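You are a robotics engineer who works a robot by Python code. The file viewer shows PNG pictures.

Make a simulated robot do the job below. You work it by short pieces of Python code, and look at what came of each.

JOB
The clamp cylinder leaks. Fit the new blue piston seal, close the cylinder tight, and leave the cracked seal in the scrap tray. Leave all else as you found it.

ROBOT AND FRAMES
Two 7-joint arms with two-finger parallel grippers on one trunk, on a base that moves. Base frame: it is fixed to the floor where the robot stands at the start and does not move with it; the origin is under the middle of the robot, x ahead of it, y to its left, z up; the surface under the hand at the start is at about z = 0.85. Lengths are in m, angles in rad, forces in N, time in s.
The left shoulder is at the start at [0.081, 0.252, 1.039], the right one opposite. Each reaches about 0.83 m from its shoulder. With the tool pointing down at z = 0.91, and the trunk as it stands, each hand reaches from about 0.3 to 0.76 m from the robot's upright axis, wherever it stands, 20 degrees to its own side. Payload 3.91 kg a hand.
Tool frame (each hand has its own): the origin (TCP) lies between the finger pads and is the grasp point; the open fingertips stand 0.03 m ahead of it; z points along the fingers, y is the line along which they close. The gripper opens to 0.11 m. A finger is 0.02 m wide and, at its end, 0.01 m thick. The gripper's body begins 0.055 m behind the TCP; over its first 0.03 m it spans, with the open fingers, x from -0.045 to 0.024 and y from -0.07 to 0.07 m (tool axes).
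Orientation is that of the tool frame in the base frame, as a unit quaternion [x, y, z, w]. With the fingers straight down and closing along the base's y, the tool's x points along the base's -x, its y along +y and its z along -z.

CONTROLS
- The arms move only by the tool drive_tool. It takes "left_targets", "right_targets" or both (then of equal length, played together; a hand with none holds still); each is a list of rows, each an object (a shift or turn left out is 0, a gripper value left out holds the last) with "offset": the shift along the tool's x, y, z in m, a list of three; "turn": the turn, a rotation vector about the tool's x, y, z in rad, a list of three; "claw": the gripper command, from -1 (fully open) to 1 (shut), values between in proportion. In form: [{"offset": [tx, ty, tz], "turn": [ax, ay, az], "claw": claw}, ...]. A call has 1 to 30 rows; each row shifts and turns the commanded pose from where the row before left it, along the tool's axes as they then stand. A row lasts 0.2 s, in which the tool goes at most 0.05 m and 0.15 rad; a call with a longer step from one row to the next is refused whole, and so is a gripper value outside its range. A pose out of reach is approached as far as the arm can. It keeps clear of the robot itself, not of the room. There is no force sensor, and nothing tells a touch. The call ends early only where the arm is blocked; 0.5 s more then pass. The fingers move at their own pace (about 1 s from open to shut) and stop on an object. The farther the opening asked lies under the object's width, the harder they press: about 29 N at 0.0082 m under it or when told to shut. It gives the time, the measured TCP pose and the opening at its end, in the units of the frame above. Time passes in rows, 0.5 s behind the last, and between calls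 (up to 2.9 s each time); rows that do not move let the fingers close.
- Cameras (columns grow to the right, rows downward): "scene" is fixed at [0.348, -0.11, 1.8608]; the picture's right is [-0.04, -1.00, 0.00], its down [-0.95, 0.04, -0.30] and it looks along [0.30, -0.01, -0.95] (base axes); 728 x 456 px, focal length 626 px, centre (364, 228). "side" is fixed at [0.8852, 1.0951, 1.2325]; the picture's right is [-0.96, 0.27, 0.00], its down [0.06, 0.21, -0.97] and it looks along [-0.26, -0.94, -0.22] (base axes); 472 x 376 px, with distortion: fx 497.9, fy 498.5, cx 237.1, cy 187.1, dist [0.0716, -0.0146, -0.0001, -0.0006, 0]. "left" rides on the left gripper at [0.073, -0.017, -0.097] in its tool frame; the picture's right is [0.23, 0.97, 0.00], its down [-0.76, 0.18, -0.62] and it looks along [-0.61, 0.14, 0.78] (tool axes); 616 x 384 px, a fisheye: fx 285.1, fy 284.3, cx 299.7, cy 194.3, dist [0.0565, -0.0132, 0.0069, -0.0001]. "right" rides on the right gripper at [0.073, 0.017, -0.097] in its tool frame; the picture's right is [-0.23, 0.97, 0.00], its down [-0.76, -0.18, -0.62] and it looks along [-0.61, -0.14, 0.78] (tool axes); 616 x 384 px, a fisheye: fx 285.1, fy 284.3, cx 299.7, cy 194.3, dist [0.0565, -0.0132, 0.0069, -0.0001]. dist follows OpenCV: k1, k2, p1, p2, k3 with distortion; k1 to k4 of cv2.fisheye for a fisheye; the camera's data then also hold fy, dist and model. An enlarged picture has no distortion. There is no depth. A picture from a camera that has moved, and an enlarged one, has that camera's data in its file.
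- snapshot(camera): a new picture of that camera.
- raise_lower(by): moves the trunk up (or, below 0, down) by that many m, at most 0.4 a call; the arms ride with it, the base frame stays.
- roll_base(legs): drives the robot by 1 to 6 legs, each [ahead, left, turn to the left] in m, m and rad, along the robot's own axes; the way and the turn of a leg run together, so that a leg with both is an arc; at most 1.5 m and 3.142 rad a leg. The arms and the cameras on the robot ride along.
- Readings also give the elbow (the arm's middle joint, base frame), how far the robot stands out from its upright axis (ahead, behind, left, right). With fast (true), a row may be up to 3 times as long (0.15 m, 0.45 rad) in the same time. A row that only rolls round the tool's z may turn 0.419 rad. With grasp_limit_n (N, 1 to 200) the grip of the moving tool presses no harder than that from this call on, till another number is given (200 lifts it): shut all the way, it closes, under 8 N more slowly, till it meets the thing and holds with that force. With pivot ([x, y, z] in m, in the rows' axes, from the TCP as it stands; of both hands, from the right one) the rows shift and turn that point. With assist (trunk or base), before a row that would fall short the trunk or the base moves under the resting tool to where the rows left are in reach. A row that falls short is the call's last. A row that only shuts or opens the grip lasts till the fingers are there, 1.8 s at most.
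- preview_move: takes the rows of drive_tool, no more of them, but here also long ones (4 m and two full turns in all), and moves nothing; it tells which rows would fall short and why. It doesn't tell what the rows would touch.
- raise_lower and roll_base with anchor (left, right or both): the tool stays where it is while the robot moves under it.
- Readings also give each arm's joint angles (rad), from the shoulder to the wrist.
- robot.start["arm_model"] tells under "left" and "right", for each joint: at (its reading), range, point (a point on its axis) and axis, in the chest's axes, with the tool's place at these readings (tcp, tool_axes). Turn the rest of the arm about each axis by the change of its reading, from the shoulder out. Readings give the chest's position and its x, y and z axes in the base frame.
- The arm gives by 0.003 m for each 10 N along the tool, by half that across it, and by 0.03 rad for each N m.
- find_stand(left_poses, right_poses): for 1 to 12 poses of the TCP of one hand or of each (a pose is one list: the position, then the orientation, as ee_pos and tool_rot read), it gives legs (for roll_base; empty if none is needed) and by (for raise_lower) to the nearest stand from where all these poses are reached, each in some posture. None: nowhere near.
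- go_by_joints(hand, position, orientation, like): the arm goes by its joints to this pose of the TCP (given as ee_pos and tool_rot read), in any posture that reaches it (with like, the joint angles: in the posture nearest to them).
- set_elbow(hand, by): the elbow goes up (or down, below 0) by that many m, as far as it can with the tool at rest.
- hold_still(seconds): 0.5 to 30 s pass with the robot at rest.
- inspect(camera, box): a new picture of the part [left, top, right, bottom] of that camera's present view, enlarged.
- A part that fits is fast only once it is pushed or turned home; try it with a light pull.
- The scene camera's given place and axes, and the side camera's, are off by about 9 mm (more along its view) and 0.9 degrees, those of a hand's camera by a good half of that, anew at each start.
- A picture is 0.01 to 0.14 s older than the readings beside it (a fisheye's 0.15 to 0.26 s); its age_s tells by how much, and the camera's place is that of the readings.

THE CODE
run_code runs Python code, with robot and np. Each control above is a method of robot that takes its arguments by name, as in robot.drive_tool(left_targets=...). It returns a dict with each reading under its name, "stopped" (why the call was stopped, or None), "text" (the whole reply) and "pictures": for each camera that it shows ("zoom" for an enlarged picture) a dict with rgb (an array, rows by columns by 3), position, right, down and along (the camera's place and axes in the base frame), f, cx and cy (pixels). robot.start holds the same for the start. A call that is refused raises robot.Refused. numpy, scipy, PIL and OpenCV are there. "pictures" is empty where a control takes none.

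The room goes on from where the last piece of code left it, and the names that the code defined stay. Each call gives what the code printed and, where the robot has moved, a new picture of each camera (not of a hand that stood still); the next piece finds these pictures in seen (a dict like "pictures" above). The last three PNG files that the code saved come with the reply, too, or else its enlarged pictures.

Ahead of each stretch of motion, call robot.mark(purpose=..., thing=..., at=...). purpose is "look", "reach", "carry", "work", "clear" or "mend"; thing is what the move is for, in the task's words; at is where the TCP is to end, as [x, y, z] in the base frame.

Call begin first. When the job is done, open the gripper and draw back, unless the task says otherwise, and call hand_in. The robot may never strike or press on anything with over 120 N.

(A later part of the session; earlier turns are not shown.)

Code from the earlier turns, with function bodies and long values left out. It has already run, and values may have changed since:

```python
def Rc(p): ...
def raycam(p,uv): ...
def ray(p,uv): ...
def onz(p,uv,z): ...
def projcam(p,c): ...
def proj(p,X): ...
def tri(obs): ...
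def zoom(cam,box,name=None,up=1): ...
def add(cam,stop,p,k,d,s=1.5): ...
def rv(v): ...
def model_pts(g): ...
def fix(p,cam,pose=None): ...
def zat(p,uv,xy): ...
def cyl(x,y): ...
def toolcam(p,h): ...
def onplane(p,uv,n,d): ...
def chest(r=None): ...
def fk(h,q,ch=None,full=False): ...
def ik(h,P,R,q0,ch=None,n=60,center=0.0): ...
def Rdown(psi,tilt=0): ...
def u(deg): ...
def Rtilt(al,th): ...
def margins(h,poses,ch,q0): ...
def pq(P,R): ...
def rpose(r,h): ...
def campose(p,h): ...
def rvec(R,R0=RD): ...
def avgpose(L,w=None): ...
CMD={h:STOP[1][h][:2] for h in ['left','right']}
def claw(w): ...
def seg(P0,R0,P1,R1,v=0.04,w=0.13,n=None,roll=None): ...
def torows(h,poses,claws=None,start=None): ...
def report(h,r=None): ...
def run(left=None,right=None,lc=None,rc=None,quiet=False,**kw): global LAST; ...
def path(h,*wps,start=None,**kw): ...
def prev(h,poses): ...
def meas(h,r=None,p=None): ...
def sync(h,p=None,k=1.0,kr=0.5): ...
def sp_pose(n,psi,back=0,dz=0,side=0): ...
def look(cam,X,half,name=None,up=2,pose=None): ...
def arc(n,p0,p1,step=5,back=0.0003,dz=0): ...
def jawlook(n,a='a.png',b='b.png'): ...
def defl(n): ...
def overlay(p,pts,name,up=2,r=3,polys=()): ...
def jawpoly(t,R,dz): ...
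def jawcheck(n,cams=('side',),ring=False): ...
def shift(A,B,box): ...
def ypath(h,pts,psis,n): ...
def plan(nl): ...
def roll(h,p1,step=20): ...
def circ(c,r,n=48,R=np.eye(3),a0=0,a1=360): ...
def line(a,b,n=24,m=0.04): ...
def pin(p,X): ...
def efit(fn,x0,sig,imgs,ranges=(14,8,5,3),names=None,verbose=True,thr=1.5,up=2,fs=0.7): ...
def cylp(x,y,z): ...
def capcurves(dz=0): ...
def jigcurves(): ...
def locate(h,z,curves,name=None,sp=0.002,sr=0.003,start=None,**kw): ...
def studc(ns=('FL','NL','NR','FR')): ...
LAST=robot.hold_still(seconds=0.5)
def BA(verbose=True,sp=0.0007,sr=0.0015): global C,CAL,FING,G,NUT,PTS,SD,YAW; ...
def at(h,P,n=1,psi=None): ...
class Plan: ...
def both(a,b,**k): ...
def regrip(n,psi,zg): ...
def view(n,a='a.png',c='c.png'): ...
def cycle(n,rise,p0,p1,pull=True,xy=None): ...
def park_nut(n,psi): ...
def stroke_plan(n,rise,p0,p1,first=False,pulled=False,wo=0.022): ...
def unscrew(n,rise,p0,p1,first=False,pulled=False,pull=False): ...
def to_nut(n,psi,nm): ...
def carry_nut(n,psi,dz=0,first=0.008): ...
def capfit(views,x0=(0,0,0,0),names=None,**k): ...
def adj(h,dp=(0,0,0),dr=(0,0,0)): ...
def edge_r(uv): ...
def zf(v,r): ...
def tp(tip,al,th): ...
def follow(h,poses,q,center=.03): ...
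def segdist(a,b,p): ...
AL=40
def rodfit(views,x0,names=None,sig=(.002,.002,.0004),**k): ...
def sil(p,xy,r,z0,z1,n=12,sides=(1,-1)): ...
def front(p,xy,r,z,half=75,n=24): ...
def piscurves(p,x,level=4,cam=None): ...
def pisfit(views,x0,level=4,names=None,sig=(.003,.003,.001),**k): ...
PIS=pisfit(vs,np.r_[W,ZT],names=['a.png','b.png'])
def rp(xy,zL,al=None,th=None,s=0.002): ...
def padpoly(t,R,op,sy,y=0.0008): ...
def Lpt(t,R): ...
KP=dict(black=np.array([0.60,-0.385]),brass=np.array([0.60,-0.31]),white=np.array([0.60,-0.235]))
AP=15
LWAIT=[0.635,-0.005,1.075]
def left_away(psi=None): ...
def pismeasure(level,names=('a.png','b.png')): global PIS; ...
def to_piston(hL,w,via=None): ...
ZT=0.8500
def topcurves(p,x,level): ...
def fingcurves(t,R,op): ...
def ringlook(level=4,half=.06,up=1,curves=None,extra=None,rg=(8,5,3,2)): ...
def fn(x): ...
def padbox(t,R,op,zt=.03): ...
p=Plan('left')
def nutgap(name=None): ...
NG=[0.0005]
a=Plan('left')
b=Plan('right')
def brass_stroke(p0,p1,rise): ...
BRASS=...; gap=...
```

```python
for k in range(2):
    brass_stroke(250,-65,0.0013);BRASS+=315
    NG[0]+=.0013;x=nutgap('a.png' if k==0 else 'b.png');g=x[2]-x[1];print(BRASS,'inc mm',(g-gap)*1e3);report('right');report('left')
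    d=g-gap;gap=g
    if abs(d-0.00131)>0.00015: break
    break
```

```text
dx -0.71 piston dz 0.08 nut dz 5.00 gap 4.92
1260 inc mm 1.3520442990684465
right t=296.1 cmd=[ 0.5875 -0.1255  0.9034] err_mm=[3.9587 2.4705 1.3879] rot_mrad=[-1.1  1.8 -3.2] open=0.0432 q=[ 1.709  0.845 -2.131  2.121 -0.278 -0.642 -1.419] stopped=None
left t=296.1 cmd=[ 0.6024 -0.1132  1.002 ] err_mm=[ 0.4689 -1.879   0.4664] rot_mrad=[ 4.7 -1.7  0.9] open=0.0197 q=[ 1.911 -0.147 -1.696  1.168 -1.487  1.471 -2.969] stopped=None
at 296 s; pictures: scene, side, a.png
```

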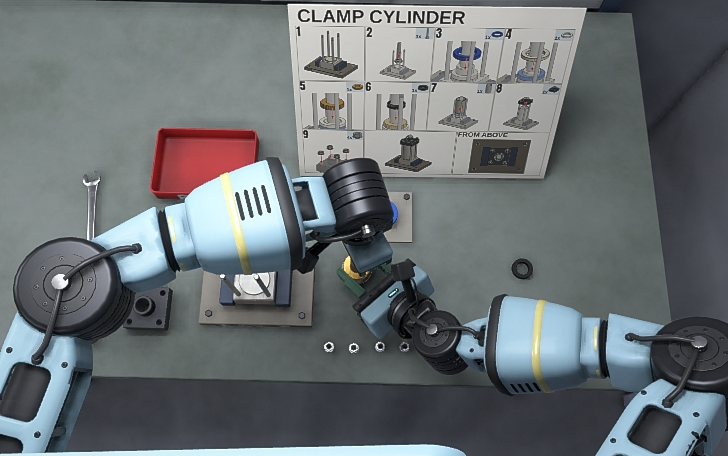

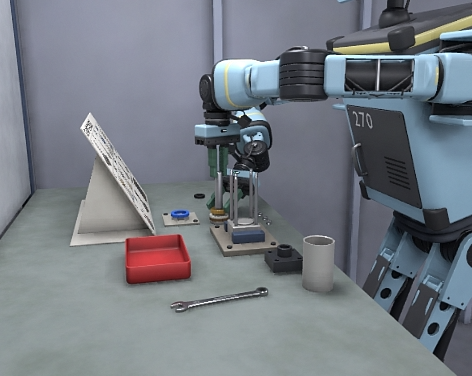

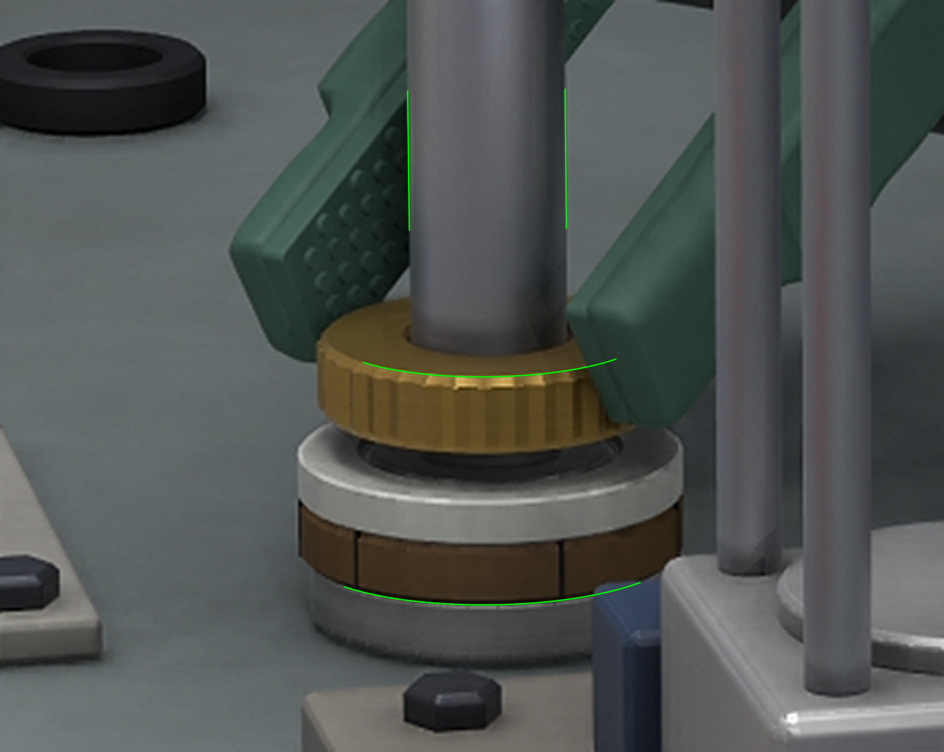

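```python
brass_stroke(250,-65,0.0025);BRASS+=315
NG[0]+=.0022;x=nutgap('a.png');g=x[2]-x[1];print(BRASS,'inc mm',(g-gap)*1e3);report('right');report('left');gap=g
```

```text
dx -1.11 piston dz -0.06 nut dz 8.16 gap 8.23
1575 inc mm 3.3068525021844803
right t=303.6 cmd=[ 0.5875 -0.1255  0.9059] err_mm=[3.3719 1.6238 2.1415] rot_mrad=[ 1.1  0.6 -2.4] open=0.0432 q=[ 1.719  0.852 -2.133  2.129 -0.267 -0.639 -1.424] stopped=None
left t=303.6 cmd=[ 0.6024 -0.1132  1.002 ] err_mm=[ 0.1336 -0.117   1.4431] rot_mrad=[ 0.6 -1.1  1.2] open=0.0197 q=[ 1.915 -0.145 -1.7    1.171 -1.48   1.466 -2.967] stopped=None
at 304 s; pictures: scene, right, side, a.png
```

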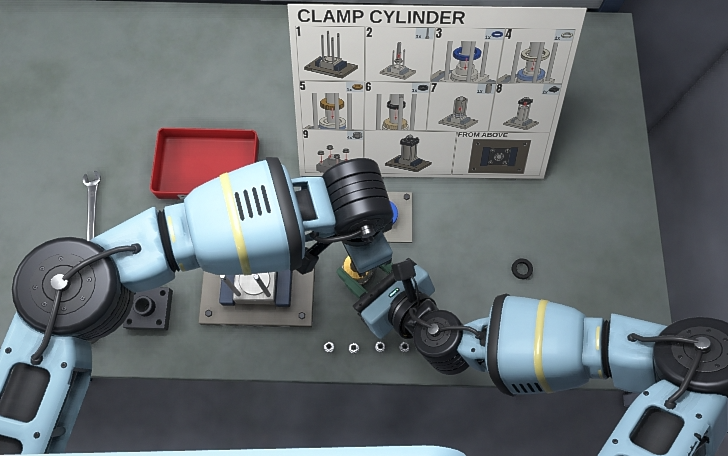

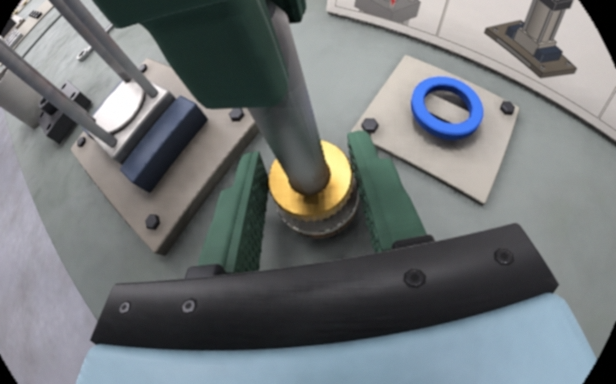

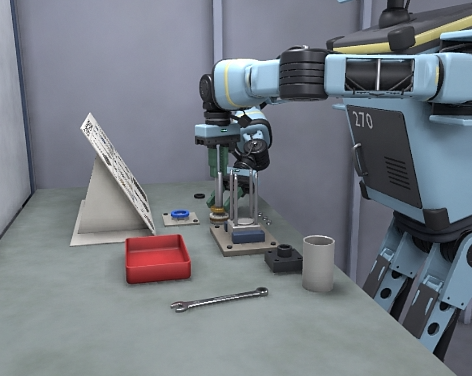

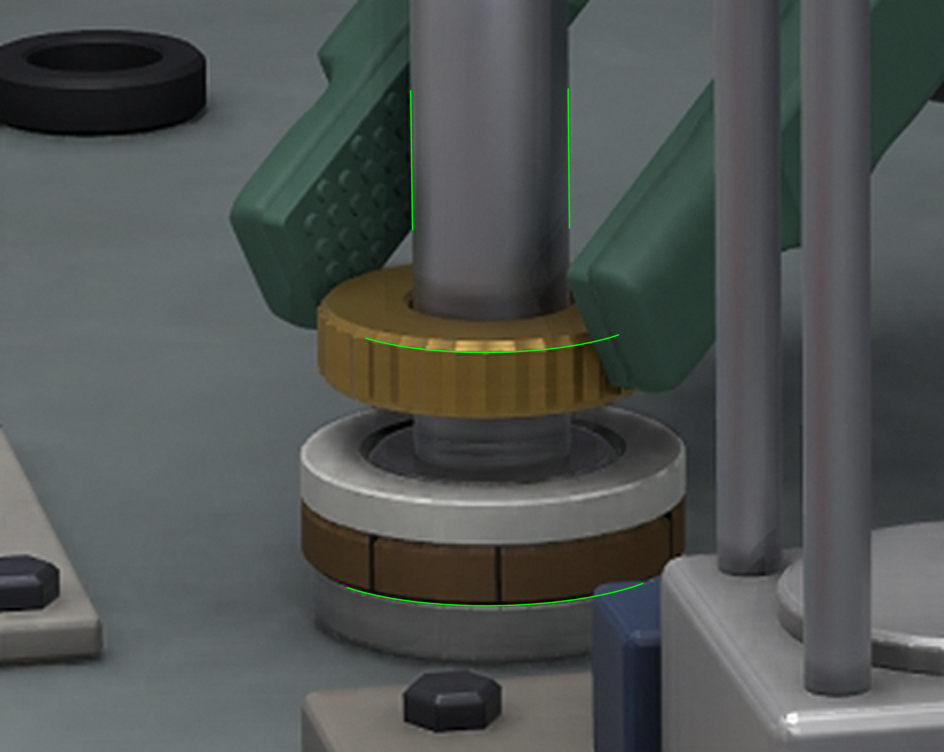

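```python
b=left_away(-30);prev('left',b.P)
P0,R0=CMD['right'];hL=Lpt(P0,R0)[2]-ZT;print(hL)
p=Plan('right');p.up(0.147-hL,v=0.025)
p.to(*rp([0.603,-0.20],ZT+0.14,30)).to(*rp(KP['brass']+[0,.02],ZT+0.06,AP)).to(*rp(KP['brass'],ZT+0.008,AP),v=.025).wait()
prev('right',p.P)
robot.mark(purpose='clear',thing='piston rod',at=list(map(float,LWAIT)))
b.go()
robot.mark(purpose='carry',thing='brass piston nut',at=list(map(float,p.P[-1][0])))
p.go()
look('side',np.r_[KP['brass'],0.865],.06,'a.png');pismeasure(2,names=('b.png',None))
zoom('right',[215,60,395,240],'c.png',2);None
```

```text
left preview: every row is in reach
0.03249999999999986
right preview: every row is in reach
left t=305.9 cmd=[ 0.635 -0.005  1.075] err_mm=[-0.1661 -0.1704  1.1987] rot_mrad=[-3.4 -3.3 -1.5] open=0.0364 q=[ 2.054  0.159 -1.663  1.381 -1.384  1.539 -2.454] stopped=None
right t=309.4 cmd=[ 0.5815 -0.315   0.8814] err_mm=[2.0137 2.9178 1.7803] rot_mrad=[ 2.6  3.2 -3.3] open=0.0432 q=[ 1.616  1.244 -2.136  2.129 -0.45  -0.702 -1.232] stopped=None
efit inliers 129 of 203 / 208
piston [ 0.6025 -0.1131  0.85  ] moved mm [-0.4781  0.4813  0.0643]
at 309 s; pictures: scene, right, left, side, a.png, b.png, c.png
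```

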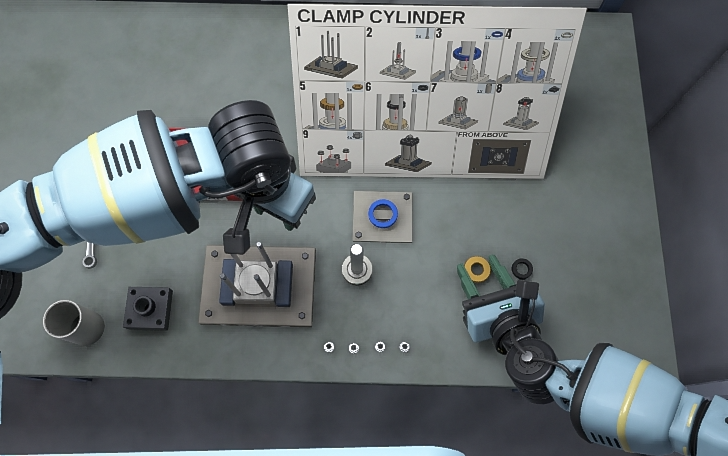

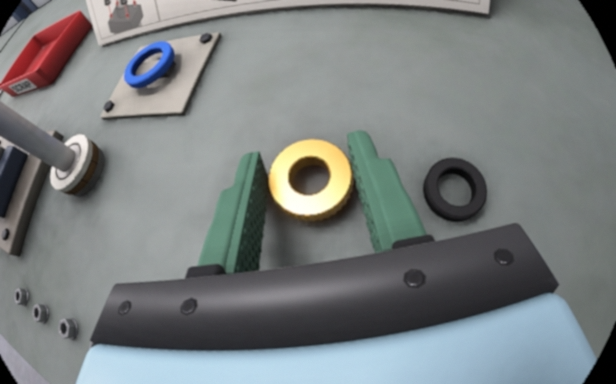

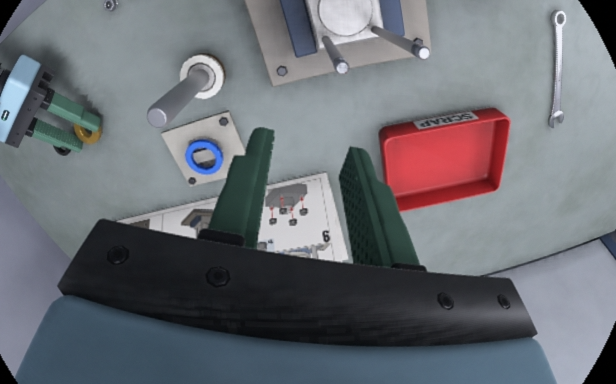

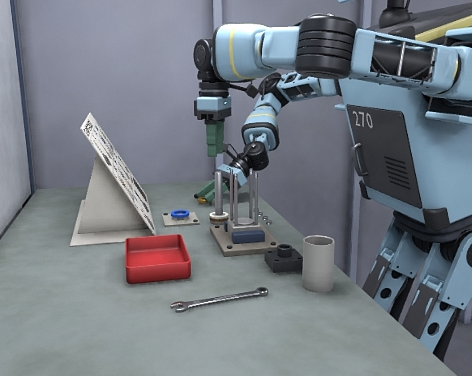

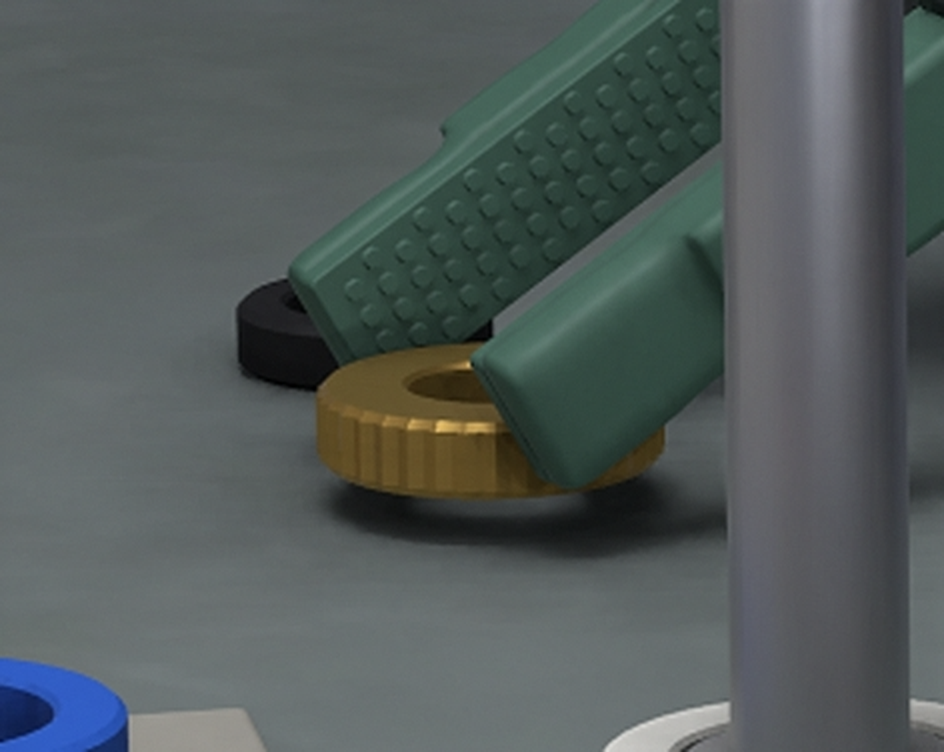

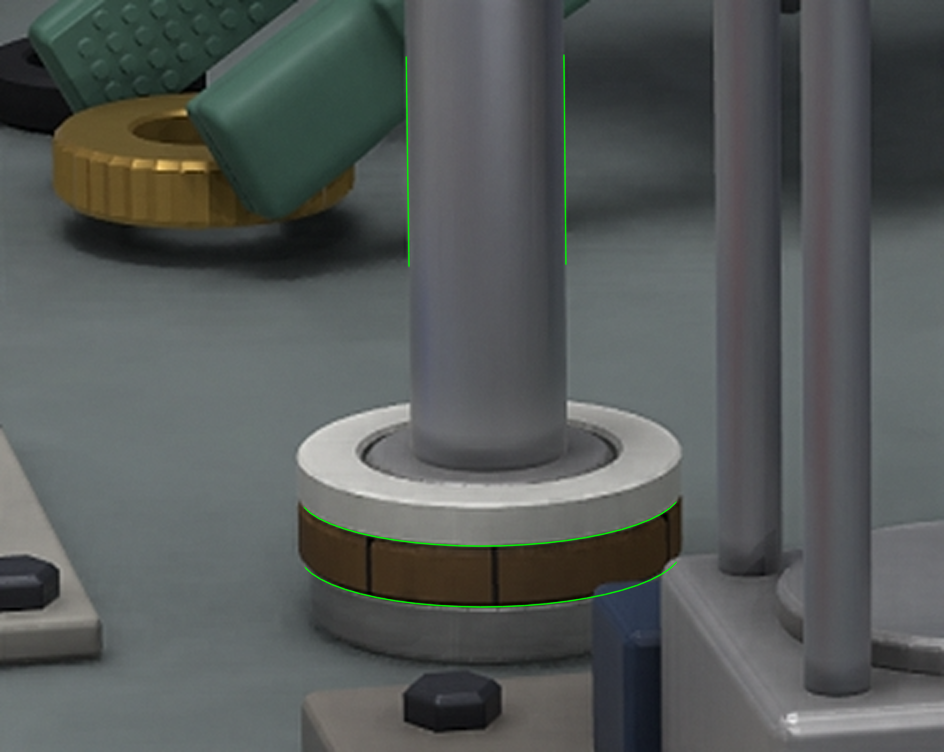

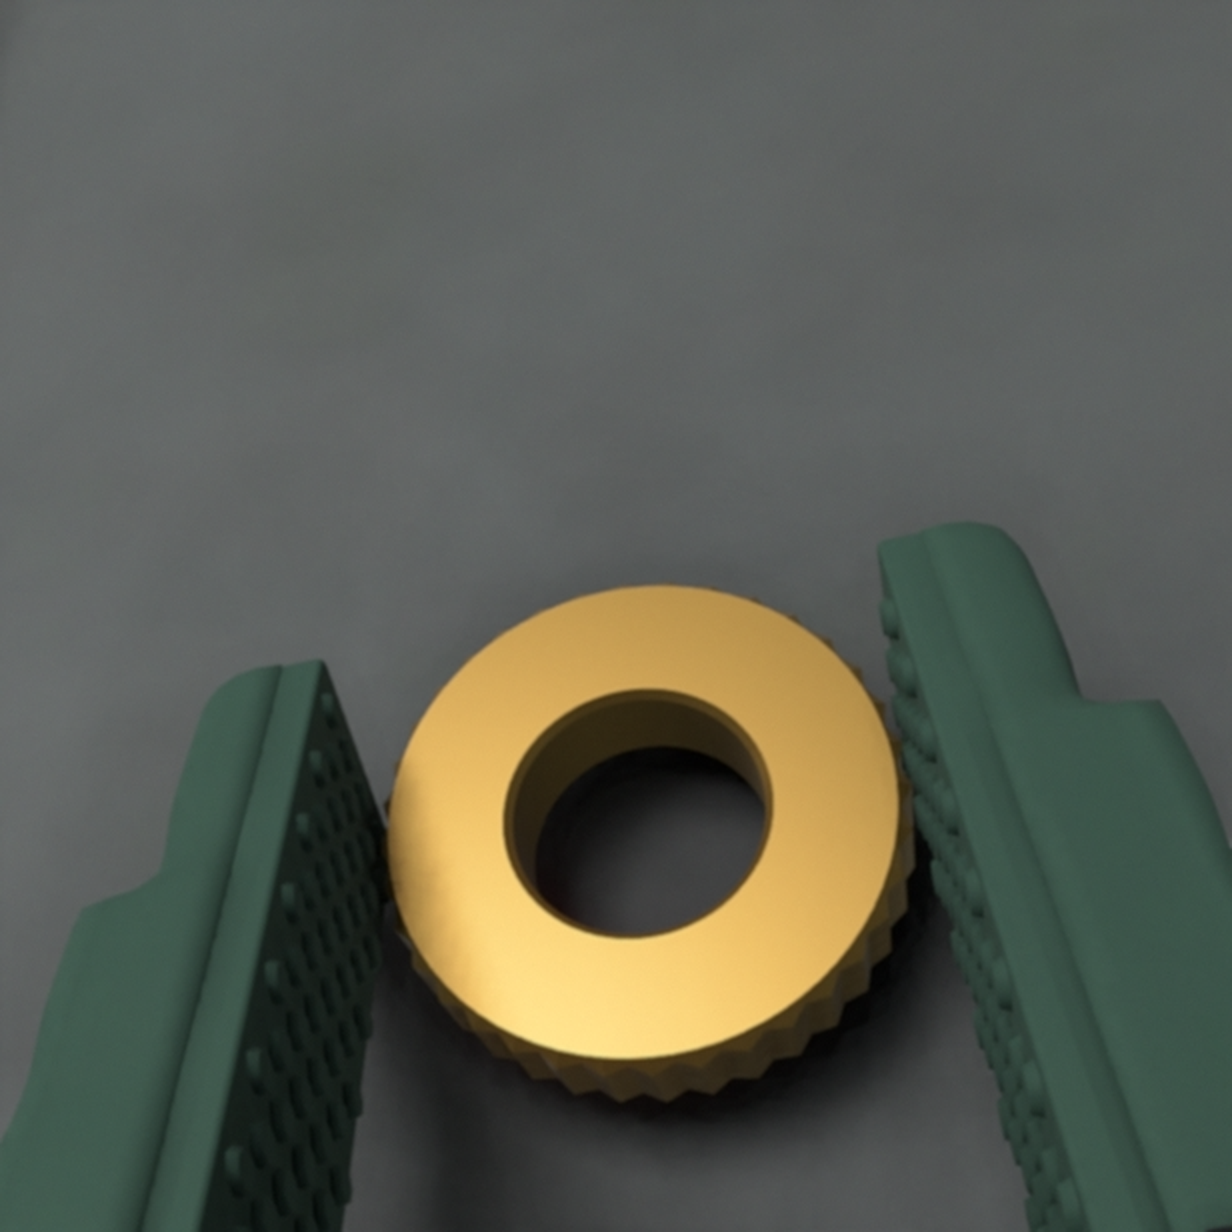

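```python
vs=[fix(look('side',np.r_[KP['brass'],0.865],.06),'side'),fix(look('scene',np.r_[KP['brass'],0.865],.05),'scene')]
x=efit(lambda x:[(vs[0],[front(vs[0],x[:2],.0209,x[2]+.010,50),front(vs[0],x[:2],.0215,x[2]+.0005,40)]),(vs[1],[circ(x+[0,0,.010],.0209),circ(x+[0,0,.010],.011)])],np.r_[KP['brass'],0.857],(.004,.004,.003),vs,names=['a.png','b.png'])
print('nut bottom',x)
dz=-(x[2]-ZT)-0.0003;print(dz);assert -0.0095<dz<-0.005
p=Plan('right');p.up(dz,n=2).grip(claw(0.062));p.go()
KPZ={'brass':CMD['right']}
robot.mark(purpose='reach',thing='white ring',at=list(map(float,rp(PIS,ZT+.0172)[0])))
to_piston(0.0172,0.064)
```

```text
efit inliers 113 of 130 / 144
nut bottom [ 0.5993 -0.3086  0.8558]
-0.006139831395653583
right t=310.2 cmd=[ 0.5815 -0.315   0.8753] err_mm=[3.1709 2.6025 1.4402] rot_mrad=[ 3.   2.1 -2.9] open=0.062 q=[ 1.599  1.234 -2.131  2.115 -0.471 -0.703 -1.213] stopped=None
right t=312.6 cmd=[ 0.5879 -0.1254  0.8936] err_mm=[3.3807 2.2408 2.0333] rot_mrad=[-1.7  1.  -1.2] open=0.0639 q=[ 1.677  0.843 -2.117  2.098 -0.297 -0.63  -1.417] stopped=None
at 313 s; pictures: scene, right, side, a.png, b.png
```

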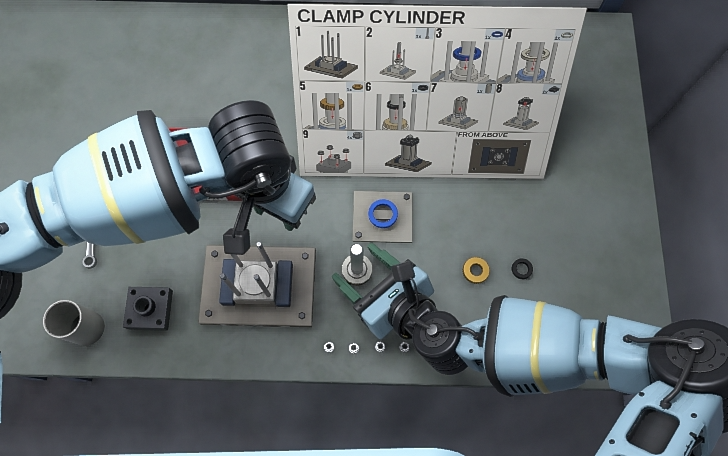

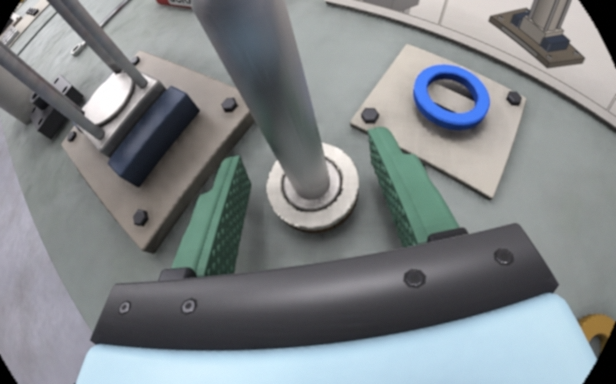

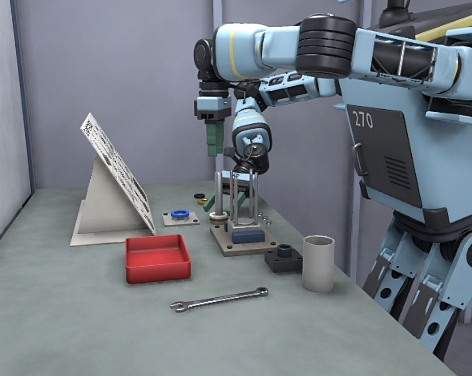

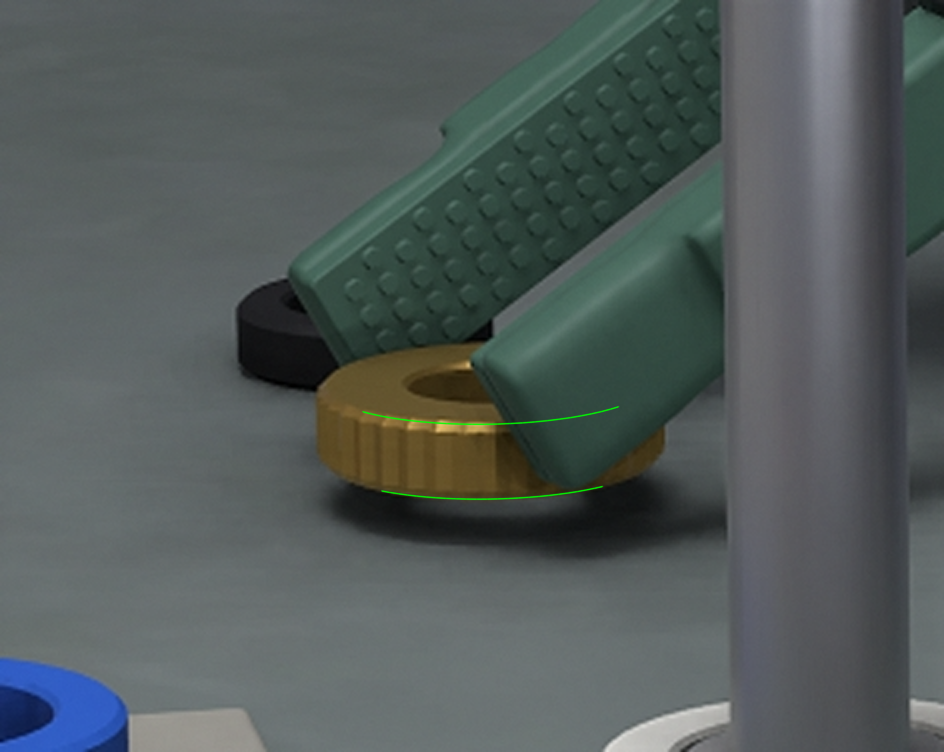

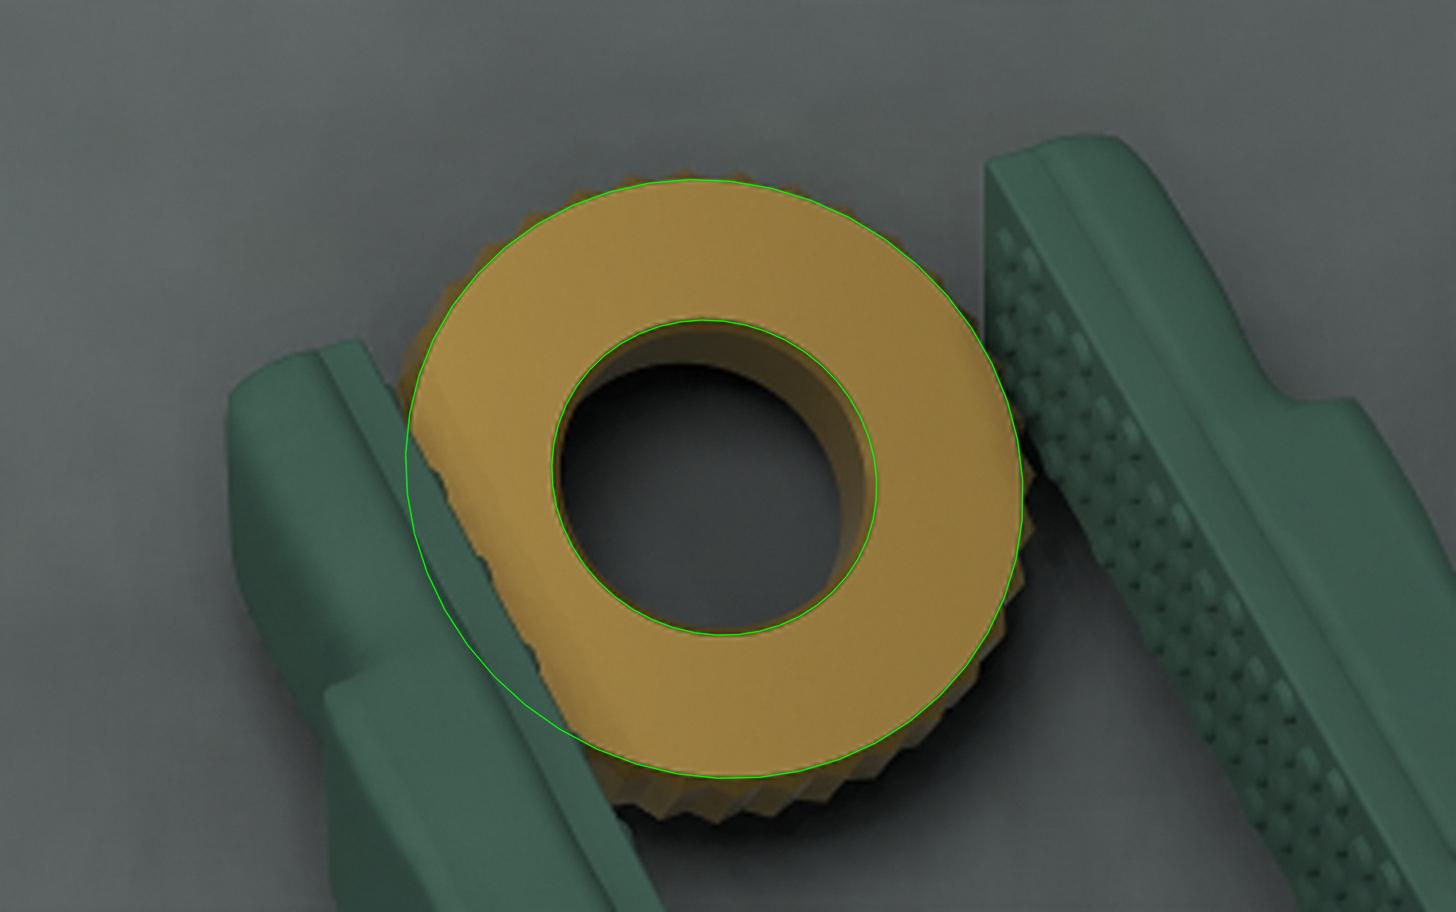

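```python
def ringlook2(cfun,centre,al=None,names=('a.png','b.png'),rg=(24,12,6,3,2),x0=None):
    """hand pose from the right camera (curves cfun(p)) with the depth along its ray fixed by the side view of the fingers"""
    al=AL if al is None else al
    t,R=avgpose([CMD['right'],meas('right')]);op=LAST['right_opening'];L=Lpt(t,R)
    zr=zoom('right',[215,60,395,240]);zs=fix(look('side',L+[0,0,.005],.06),'side')
    fr=lambda x:(t+x[:3],rv(x[3:])@R)
    x1=efit(lambda x:[(fix(zr,'right',fr(x)),cfun(fix(zr,'right',fr(x))))],np.zeros(6) if x0 is None else x0,[.002]*3+[.002]*3,[zr],names=[names[0]],ranges=rg)
    x2=efit(lambda x:[(zs,fingcurves(*fr(x),op))],np.zeros(6),[.002]*3+[.001]*3,[zs],names=[names[1]],ranges=(12,8,4,2))
    L1=Lpt(*fr(x1));L2=Lpt(*fr(x2));ray=L1-fix(zr,'right',fr(x1))['position'];ray/=np.linalg.norm(ray)
    dn=np.array(zs['down']);k=((L2-L1)@dn)/(ray@dn);L3=L1+k*ray
    f=lambda L:'h %.2f s %.2f left %.2f'%((L[2]-ZT)*1e3,(L[:2]-centre[:2])@u(al)*1e3,(L[:2]-centre[:2])@u(al+90)*1e3)
    print('cmd  ',f(Lpt(*CMD['right'])));print('hand ',f(L1));print('side ',f(L2));print('comb ',f(L3),' side lateral resid %.2f'%((L2-L3)@np.array(zs['right'])*1e3))
    d=L3-Lpt(*CMD['right']);print('comb-cmd mm',d*1e3,'rot',rvec(fr(x1)[1],CMD['right'][1])*1e3);return d*1e3
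whitec=lambda p:sil(p,PIS[:2],.010,ZT+.04,ZT+.09,16)+[front(p,PIS[:2],.02455,ZT+.0163,45,14),front(p,PIS[:2],.0238,ZT+.0222,140,40)]
d=ringlook2(whitec,PIS)
```

```text
efit inliers 43 of 64 / 86
efit inliers 50 of 58 / 62
cmd   h 20.20 s 2.00 left 0.00
hand  h 20.97 s 5.31 left -0.11
side  h 22.99 s 5.41 left -0.26
comb  h 22.79 s 4.41 left -0.28  side lateral resid -0.56
comb-cmd mm [2.0234 1.3332 2.5922] rot [ 0.869  -0.0046 -0.6   ]
at 313 s; pictures: a.png, b.png
```

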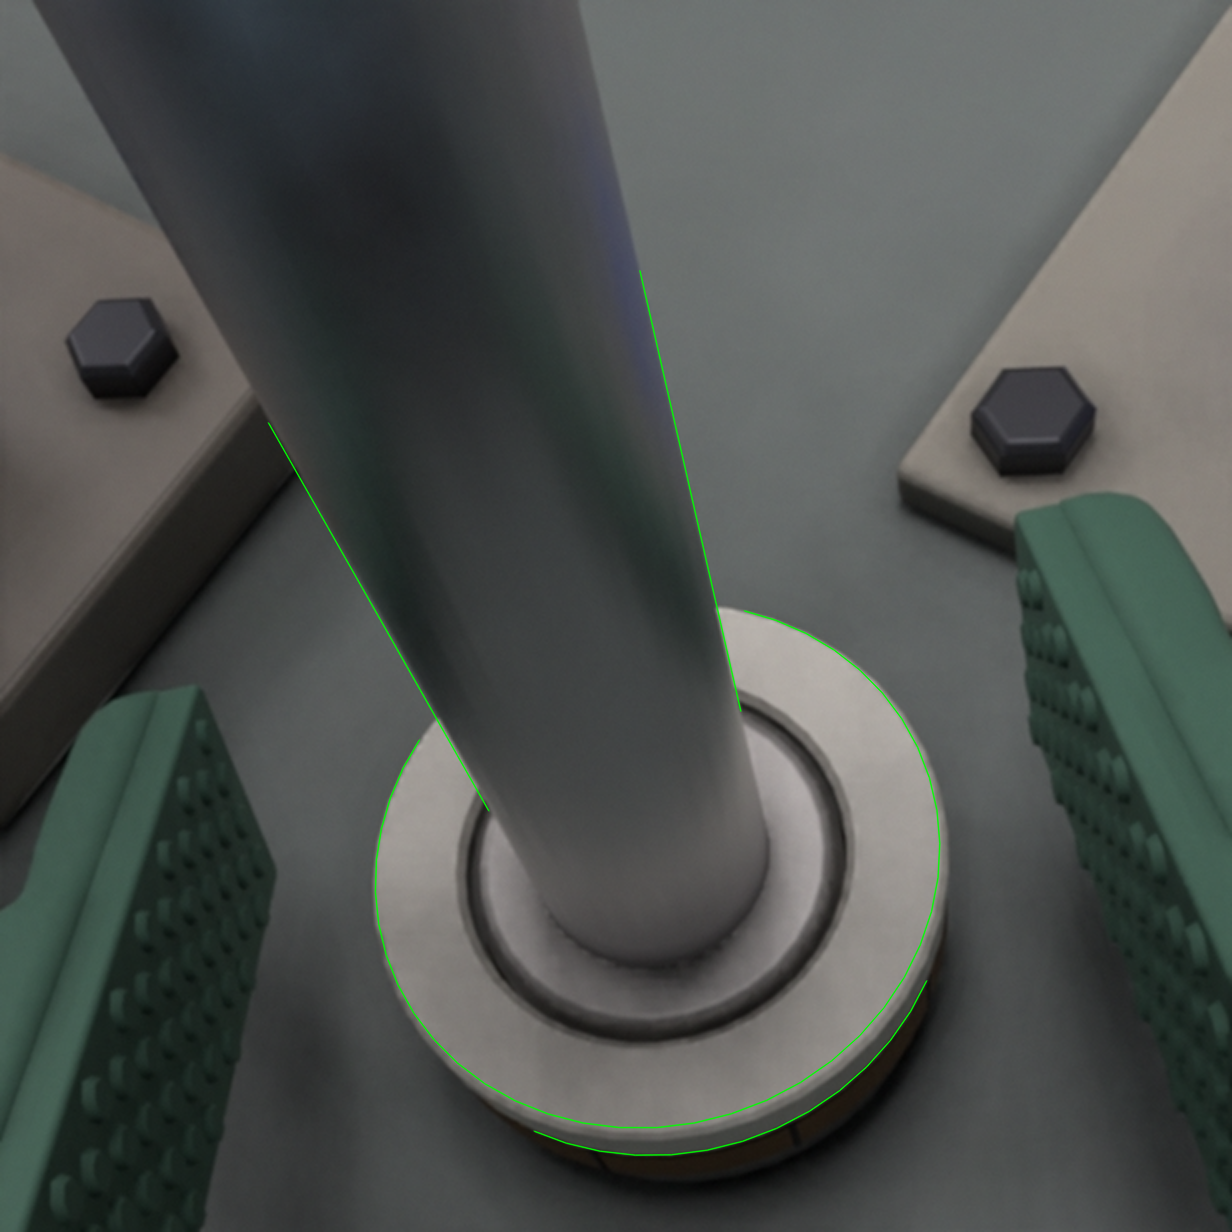

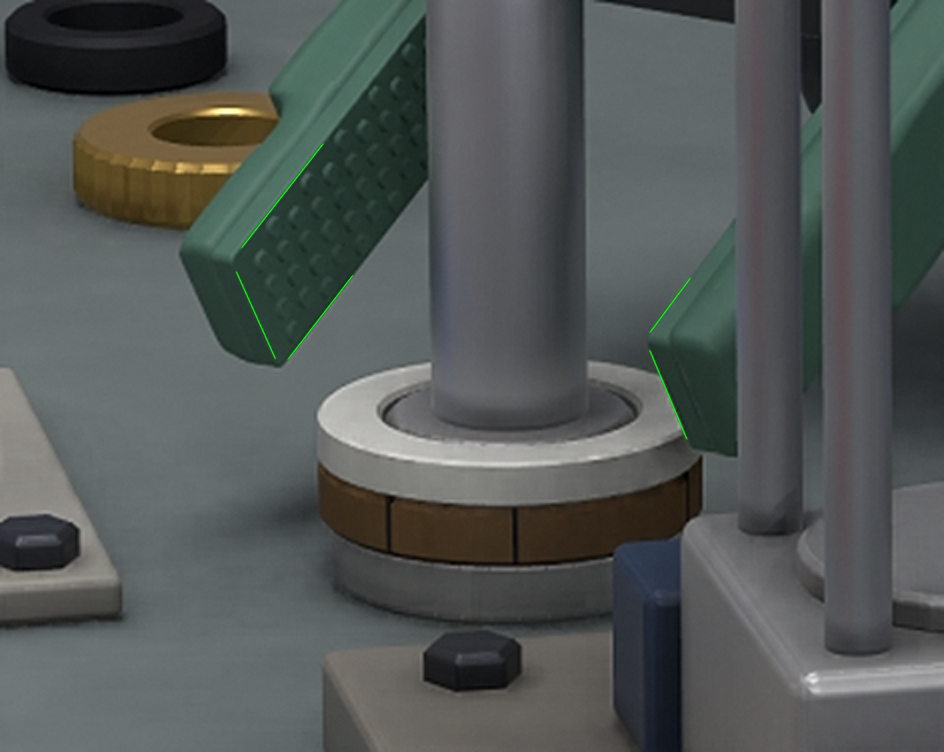

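```python
adj('right',d)
p=Plan('right');p.to(*rp(PIS,ZT+0.0170),n=1).wait();p.go()
d=ringlook2(whitec,PIS)
```

```text
right t=313.3 cmd=[ 0.5879 -0.1254  0.8904] err_mm=[2.4294 0.6855 1.178 ] rot_mrad=[-1.4  1.   0.9] open=0.0639 q=[ 1.658  0.845 -2.114  2.091 -0.318 -0.63  -1.412] stopped=None
efit inliers 50 of 70 / 86
efit inliers 61 of 61 / 62
cmd   h 17.00 s 2.00 left 0.00
hand  h 16.20 s 3.60 left 0.68
side  h 17.62 s 4.31 left 0.21
comb  h 17.41 s 3.00 left 0.56  side lateral resid -1.04
comb-cmd mm [0.4044 1.0742 0.4127] rot [0.8608 0.2018 0.4855]
at 313 s; pictures: scene, right, side, a.png, b.png
```

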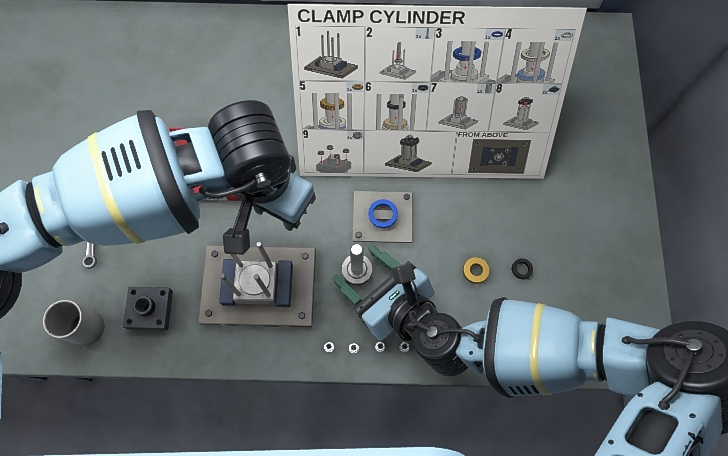

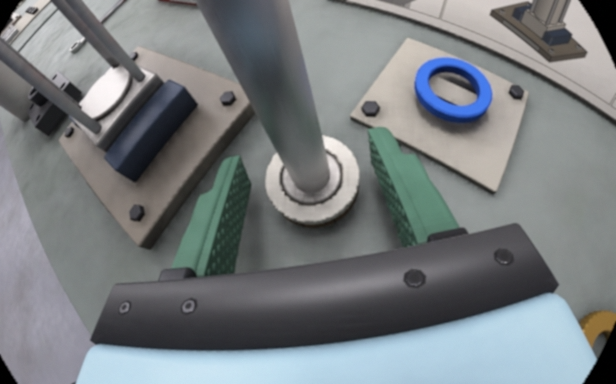

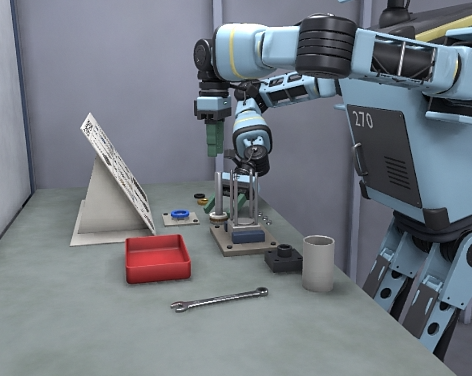

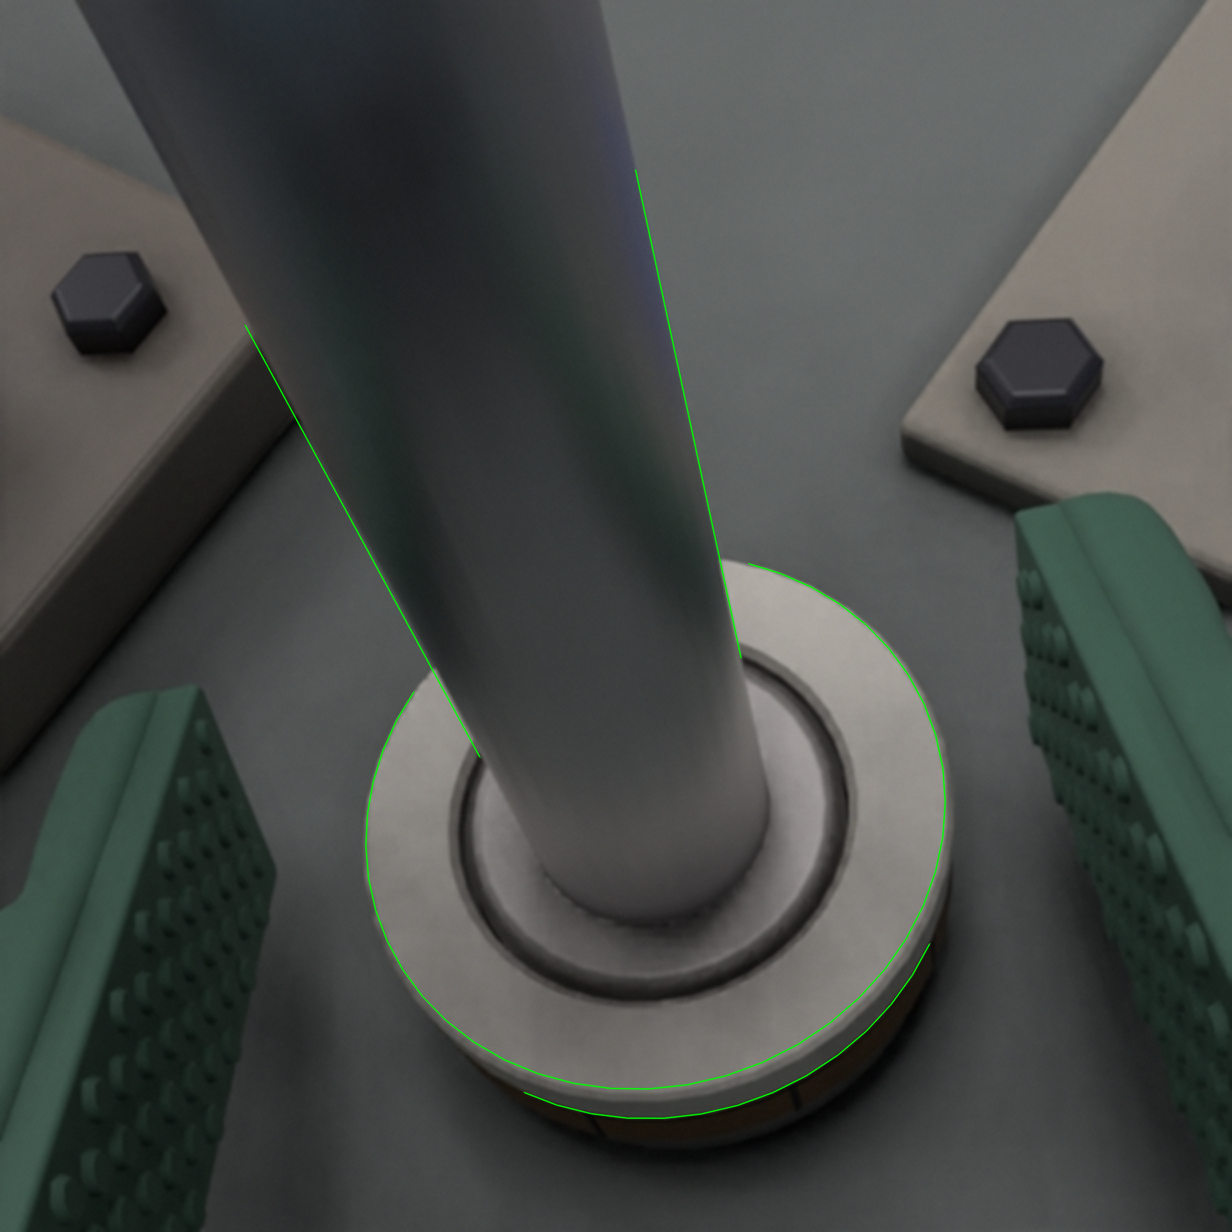

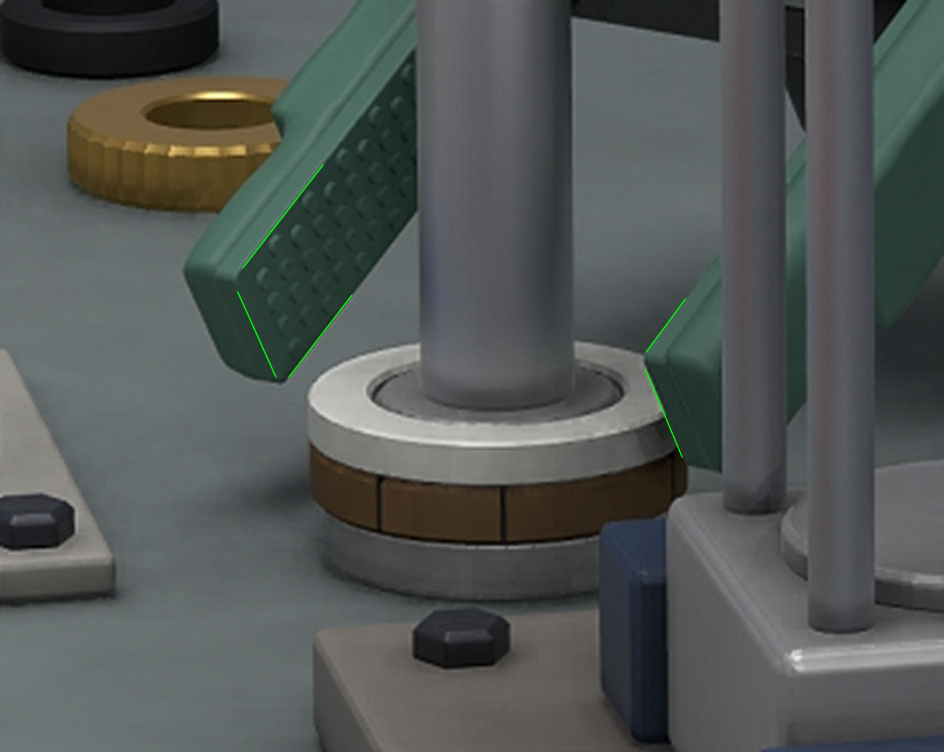

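```python
adj('right',d+np.r_[.4*u(AL),0])
p=Plan('right');p.to(*rp(PIS,ZT+0.0169,s=.0018),n=1).grip(1);p.go()
look('side',np.r_[PIS[:2],0.88],.06,'a.png')
robot.mark(purpose='work',thing='white ring',at=list(map(float,CMD['right'][0]+[0,0,.005])))
p=Plan('right');p.up(0.005,n=1).wait();p.go()
look('side',np.r_[PIS[:2],0.88],.06,'b.png');zoom('right',[215,60,395,240],'c.png',2);None
```

```text
right t=314.4 cmd=[ 0.5877 -0.1255  0.8903] err_mm=[ 0.4712 -1.1892 -0.5521] rot_mrad=[-1.1  0.7 -3.5] open=0.0477 q=[ 1.653  0.85  -2.114  2.093 -0.323 -0.63  -1.412] stopped=None
right t=315.0 cmd=[ 0.5877 -0.1255  0.8953] err_mm=[ 0.8269 -0.5465 -0.5671] rot_mrad=[-3.  -0.8 -2.3] open=0.0477 q=[ 1.669  0.853 -2.117  2.105 -0.305 -0.632 -1.421] stopped=None
at 315 s; pictures: scene, right, side, a.png, b.png, c.png
```

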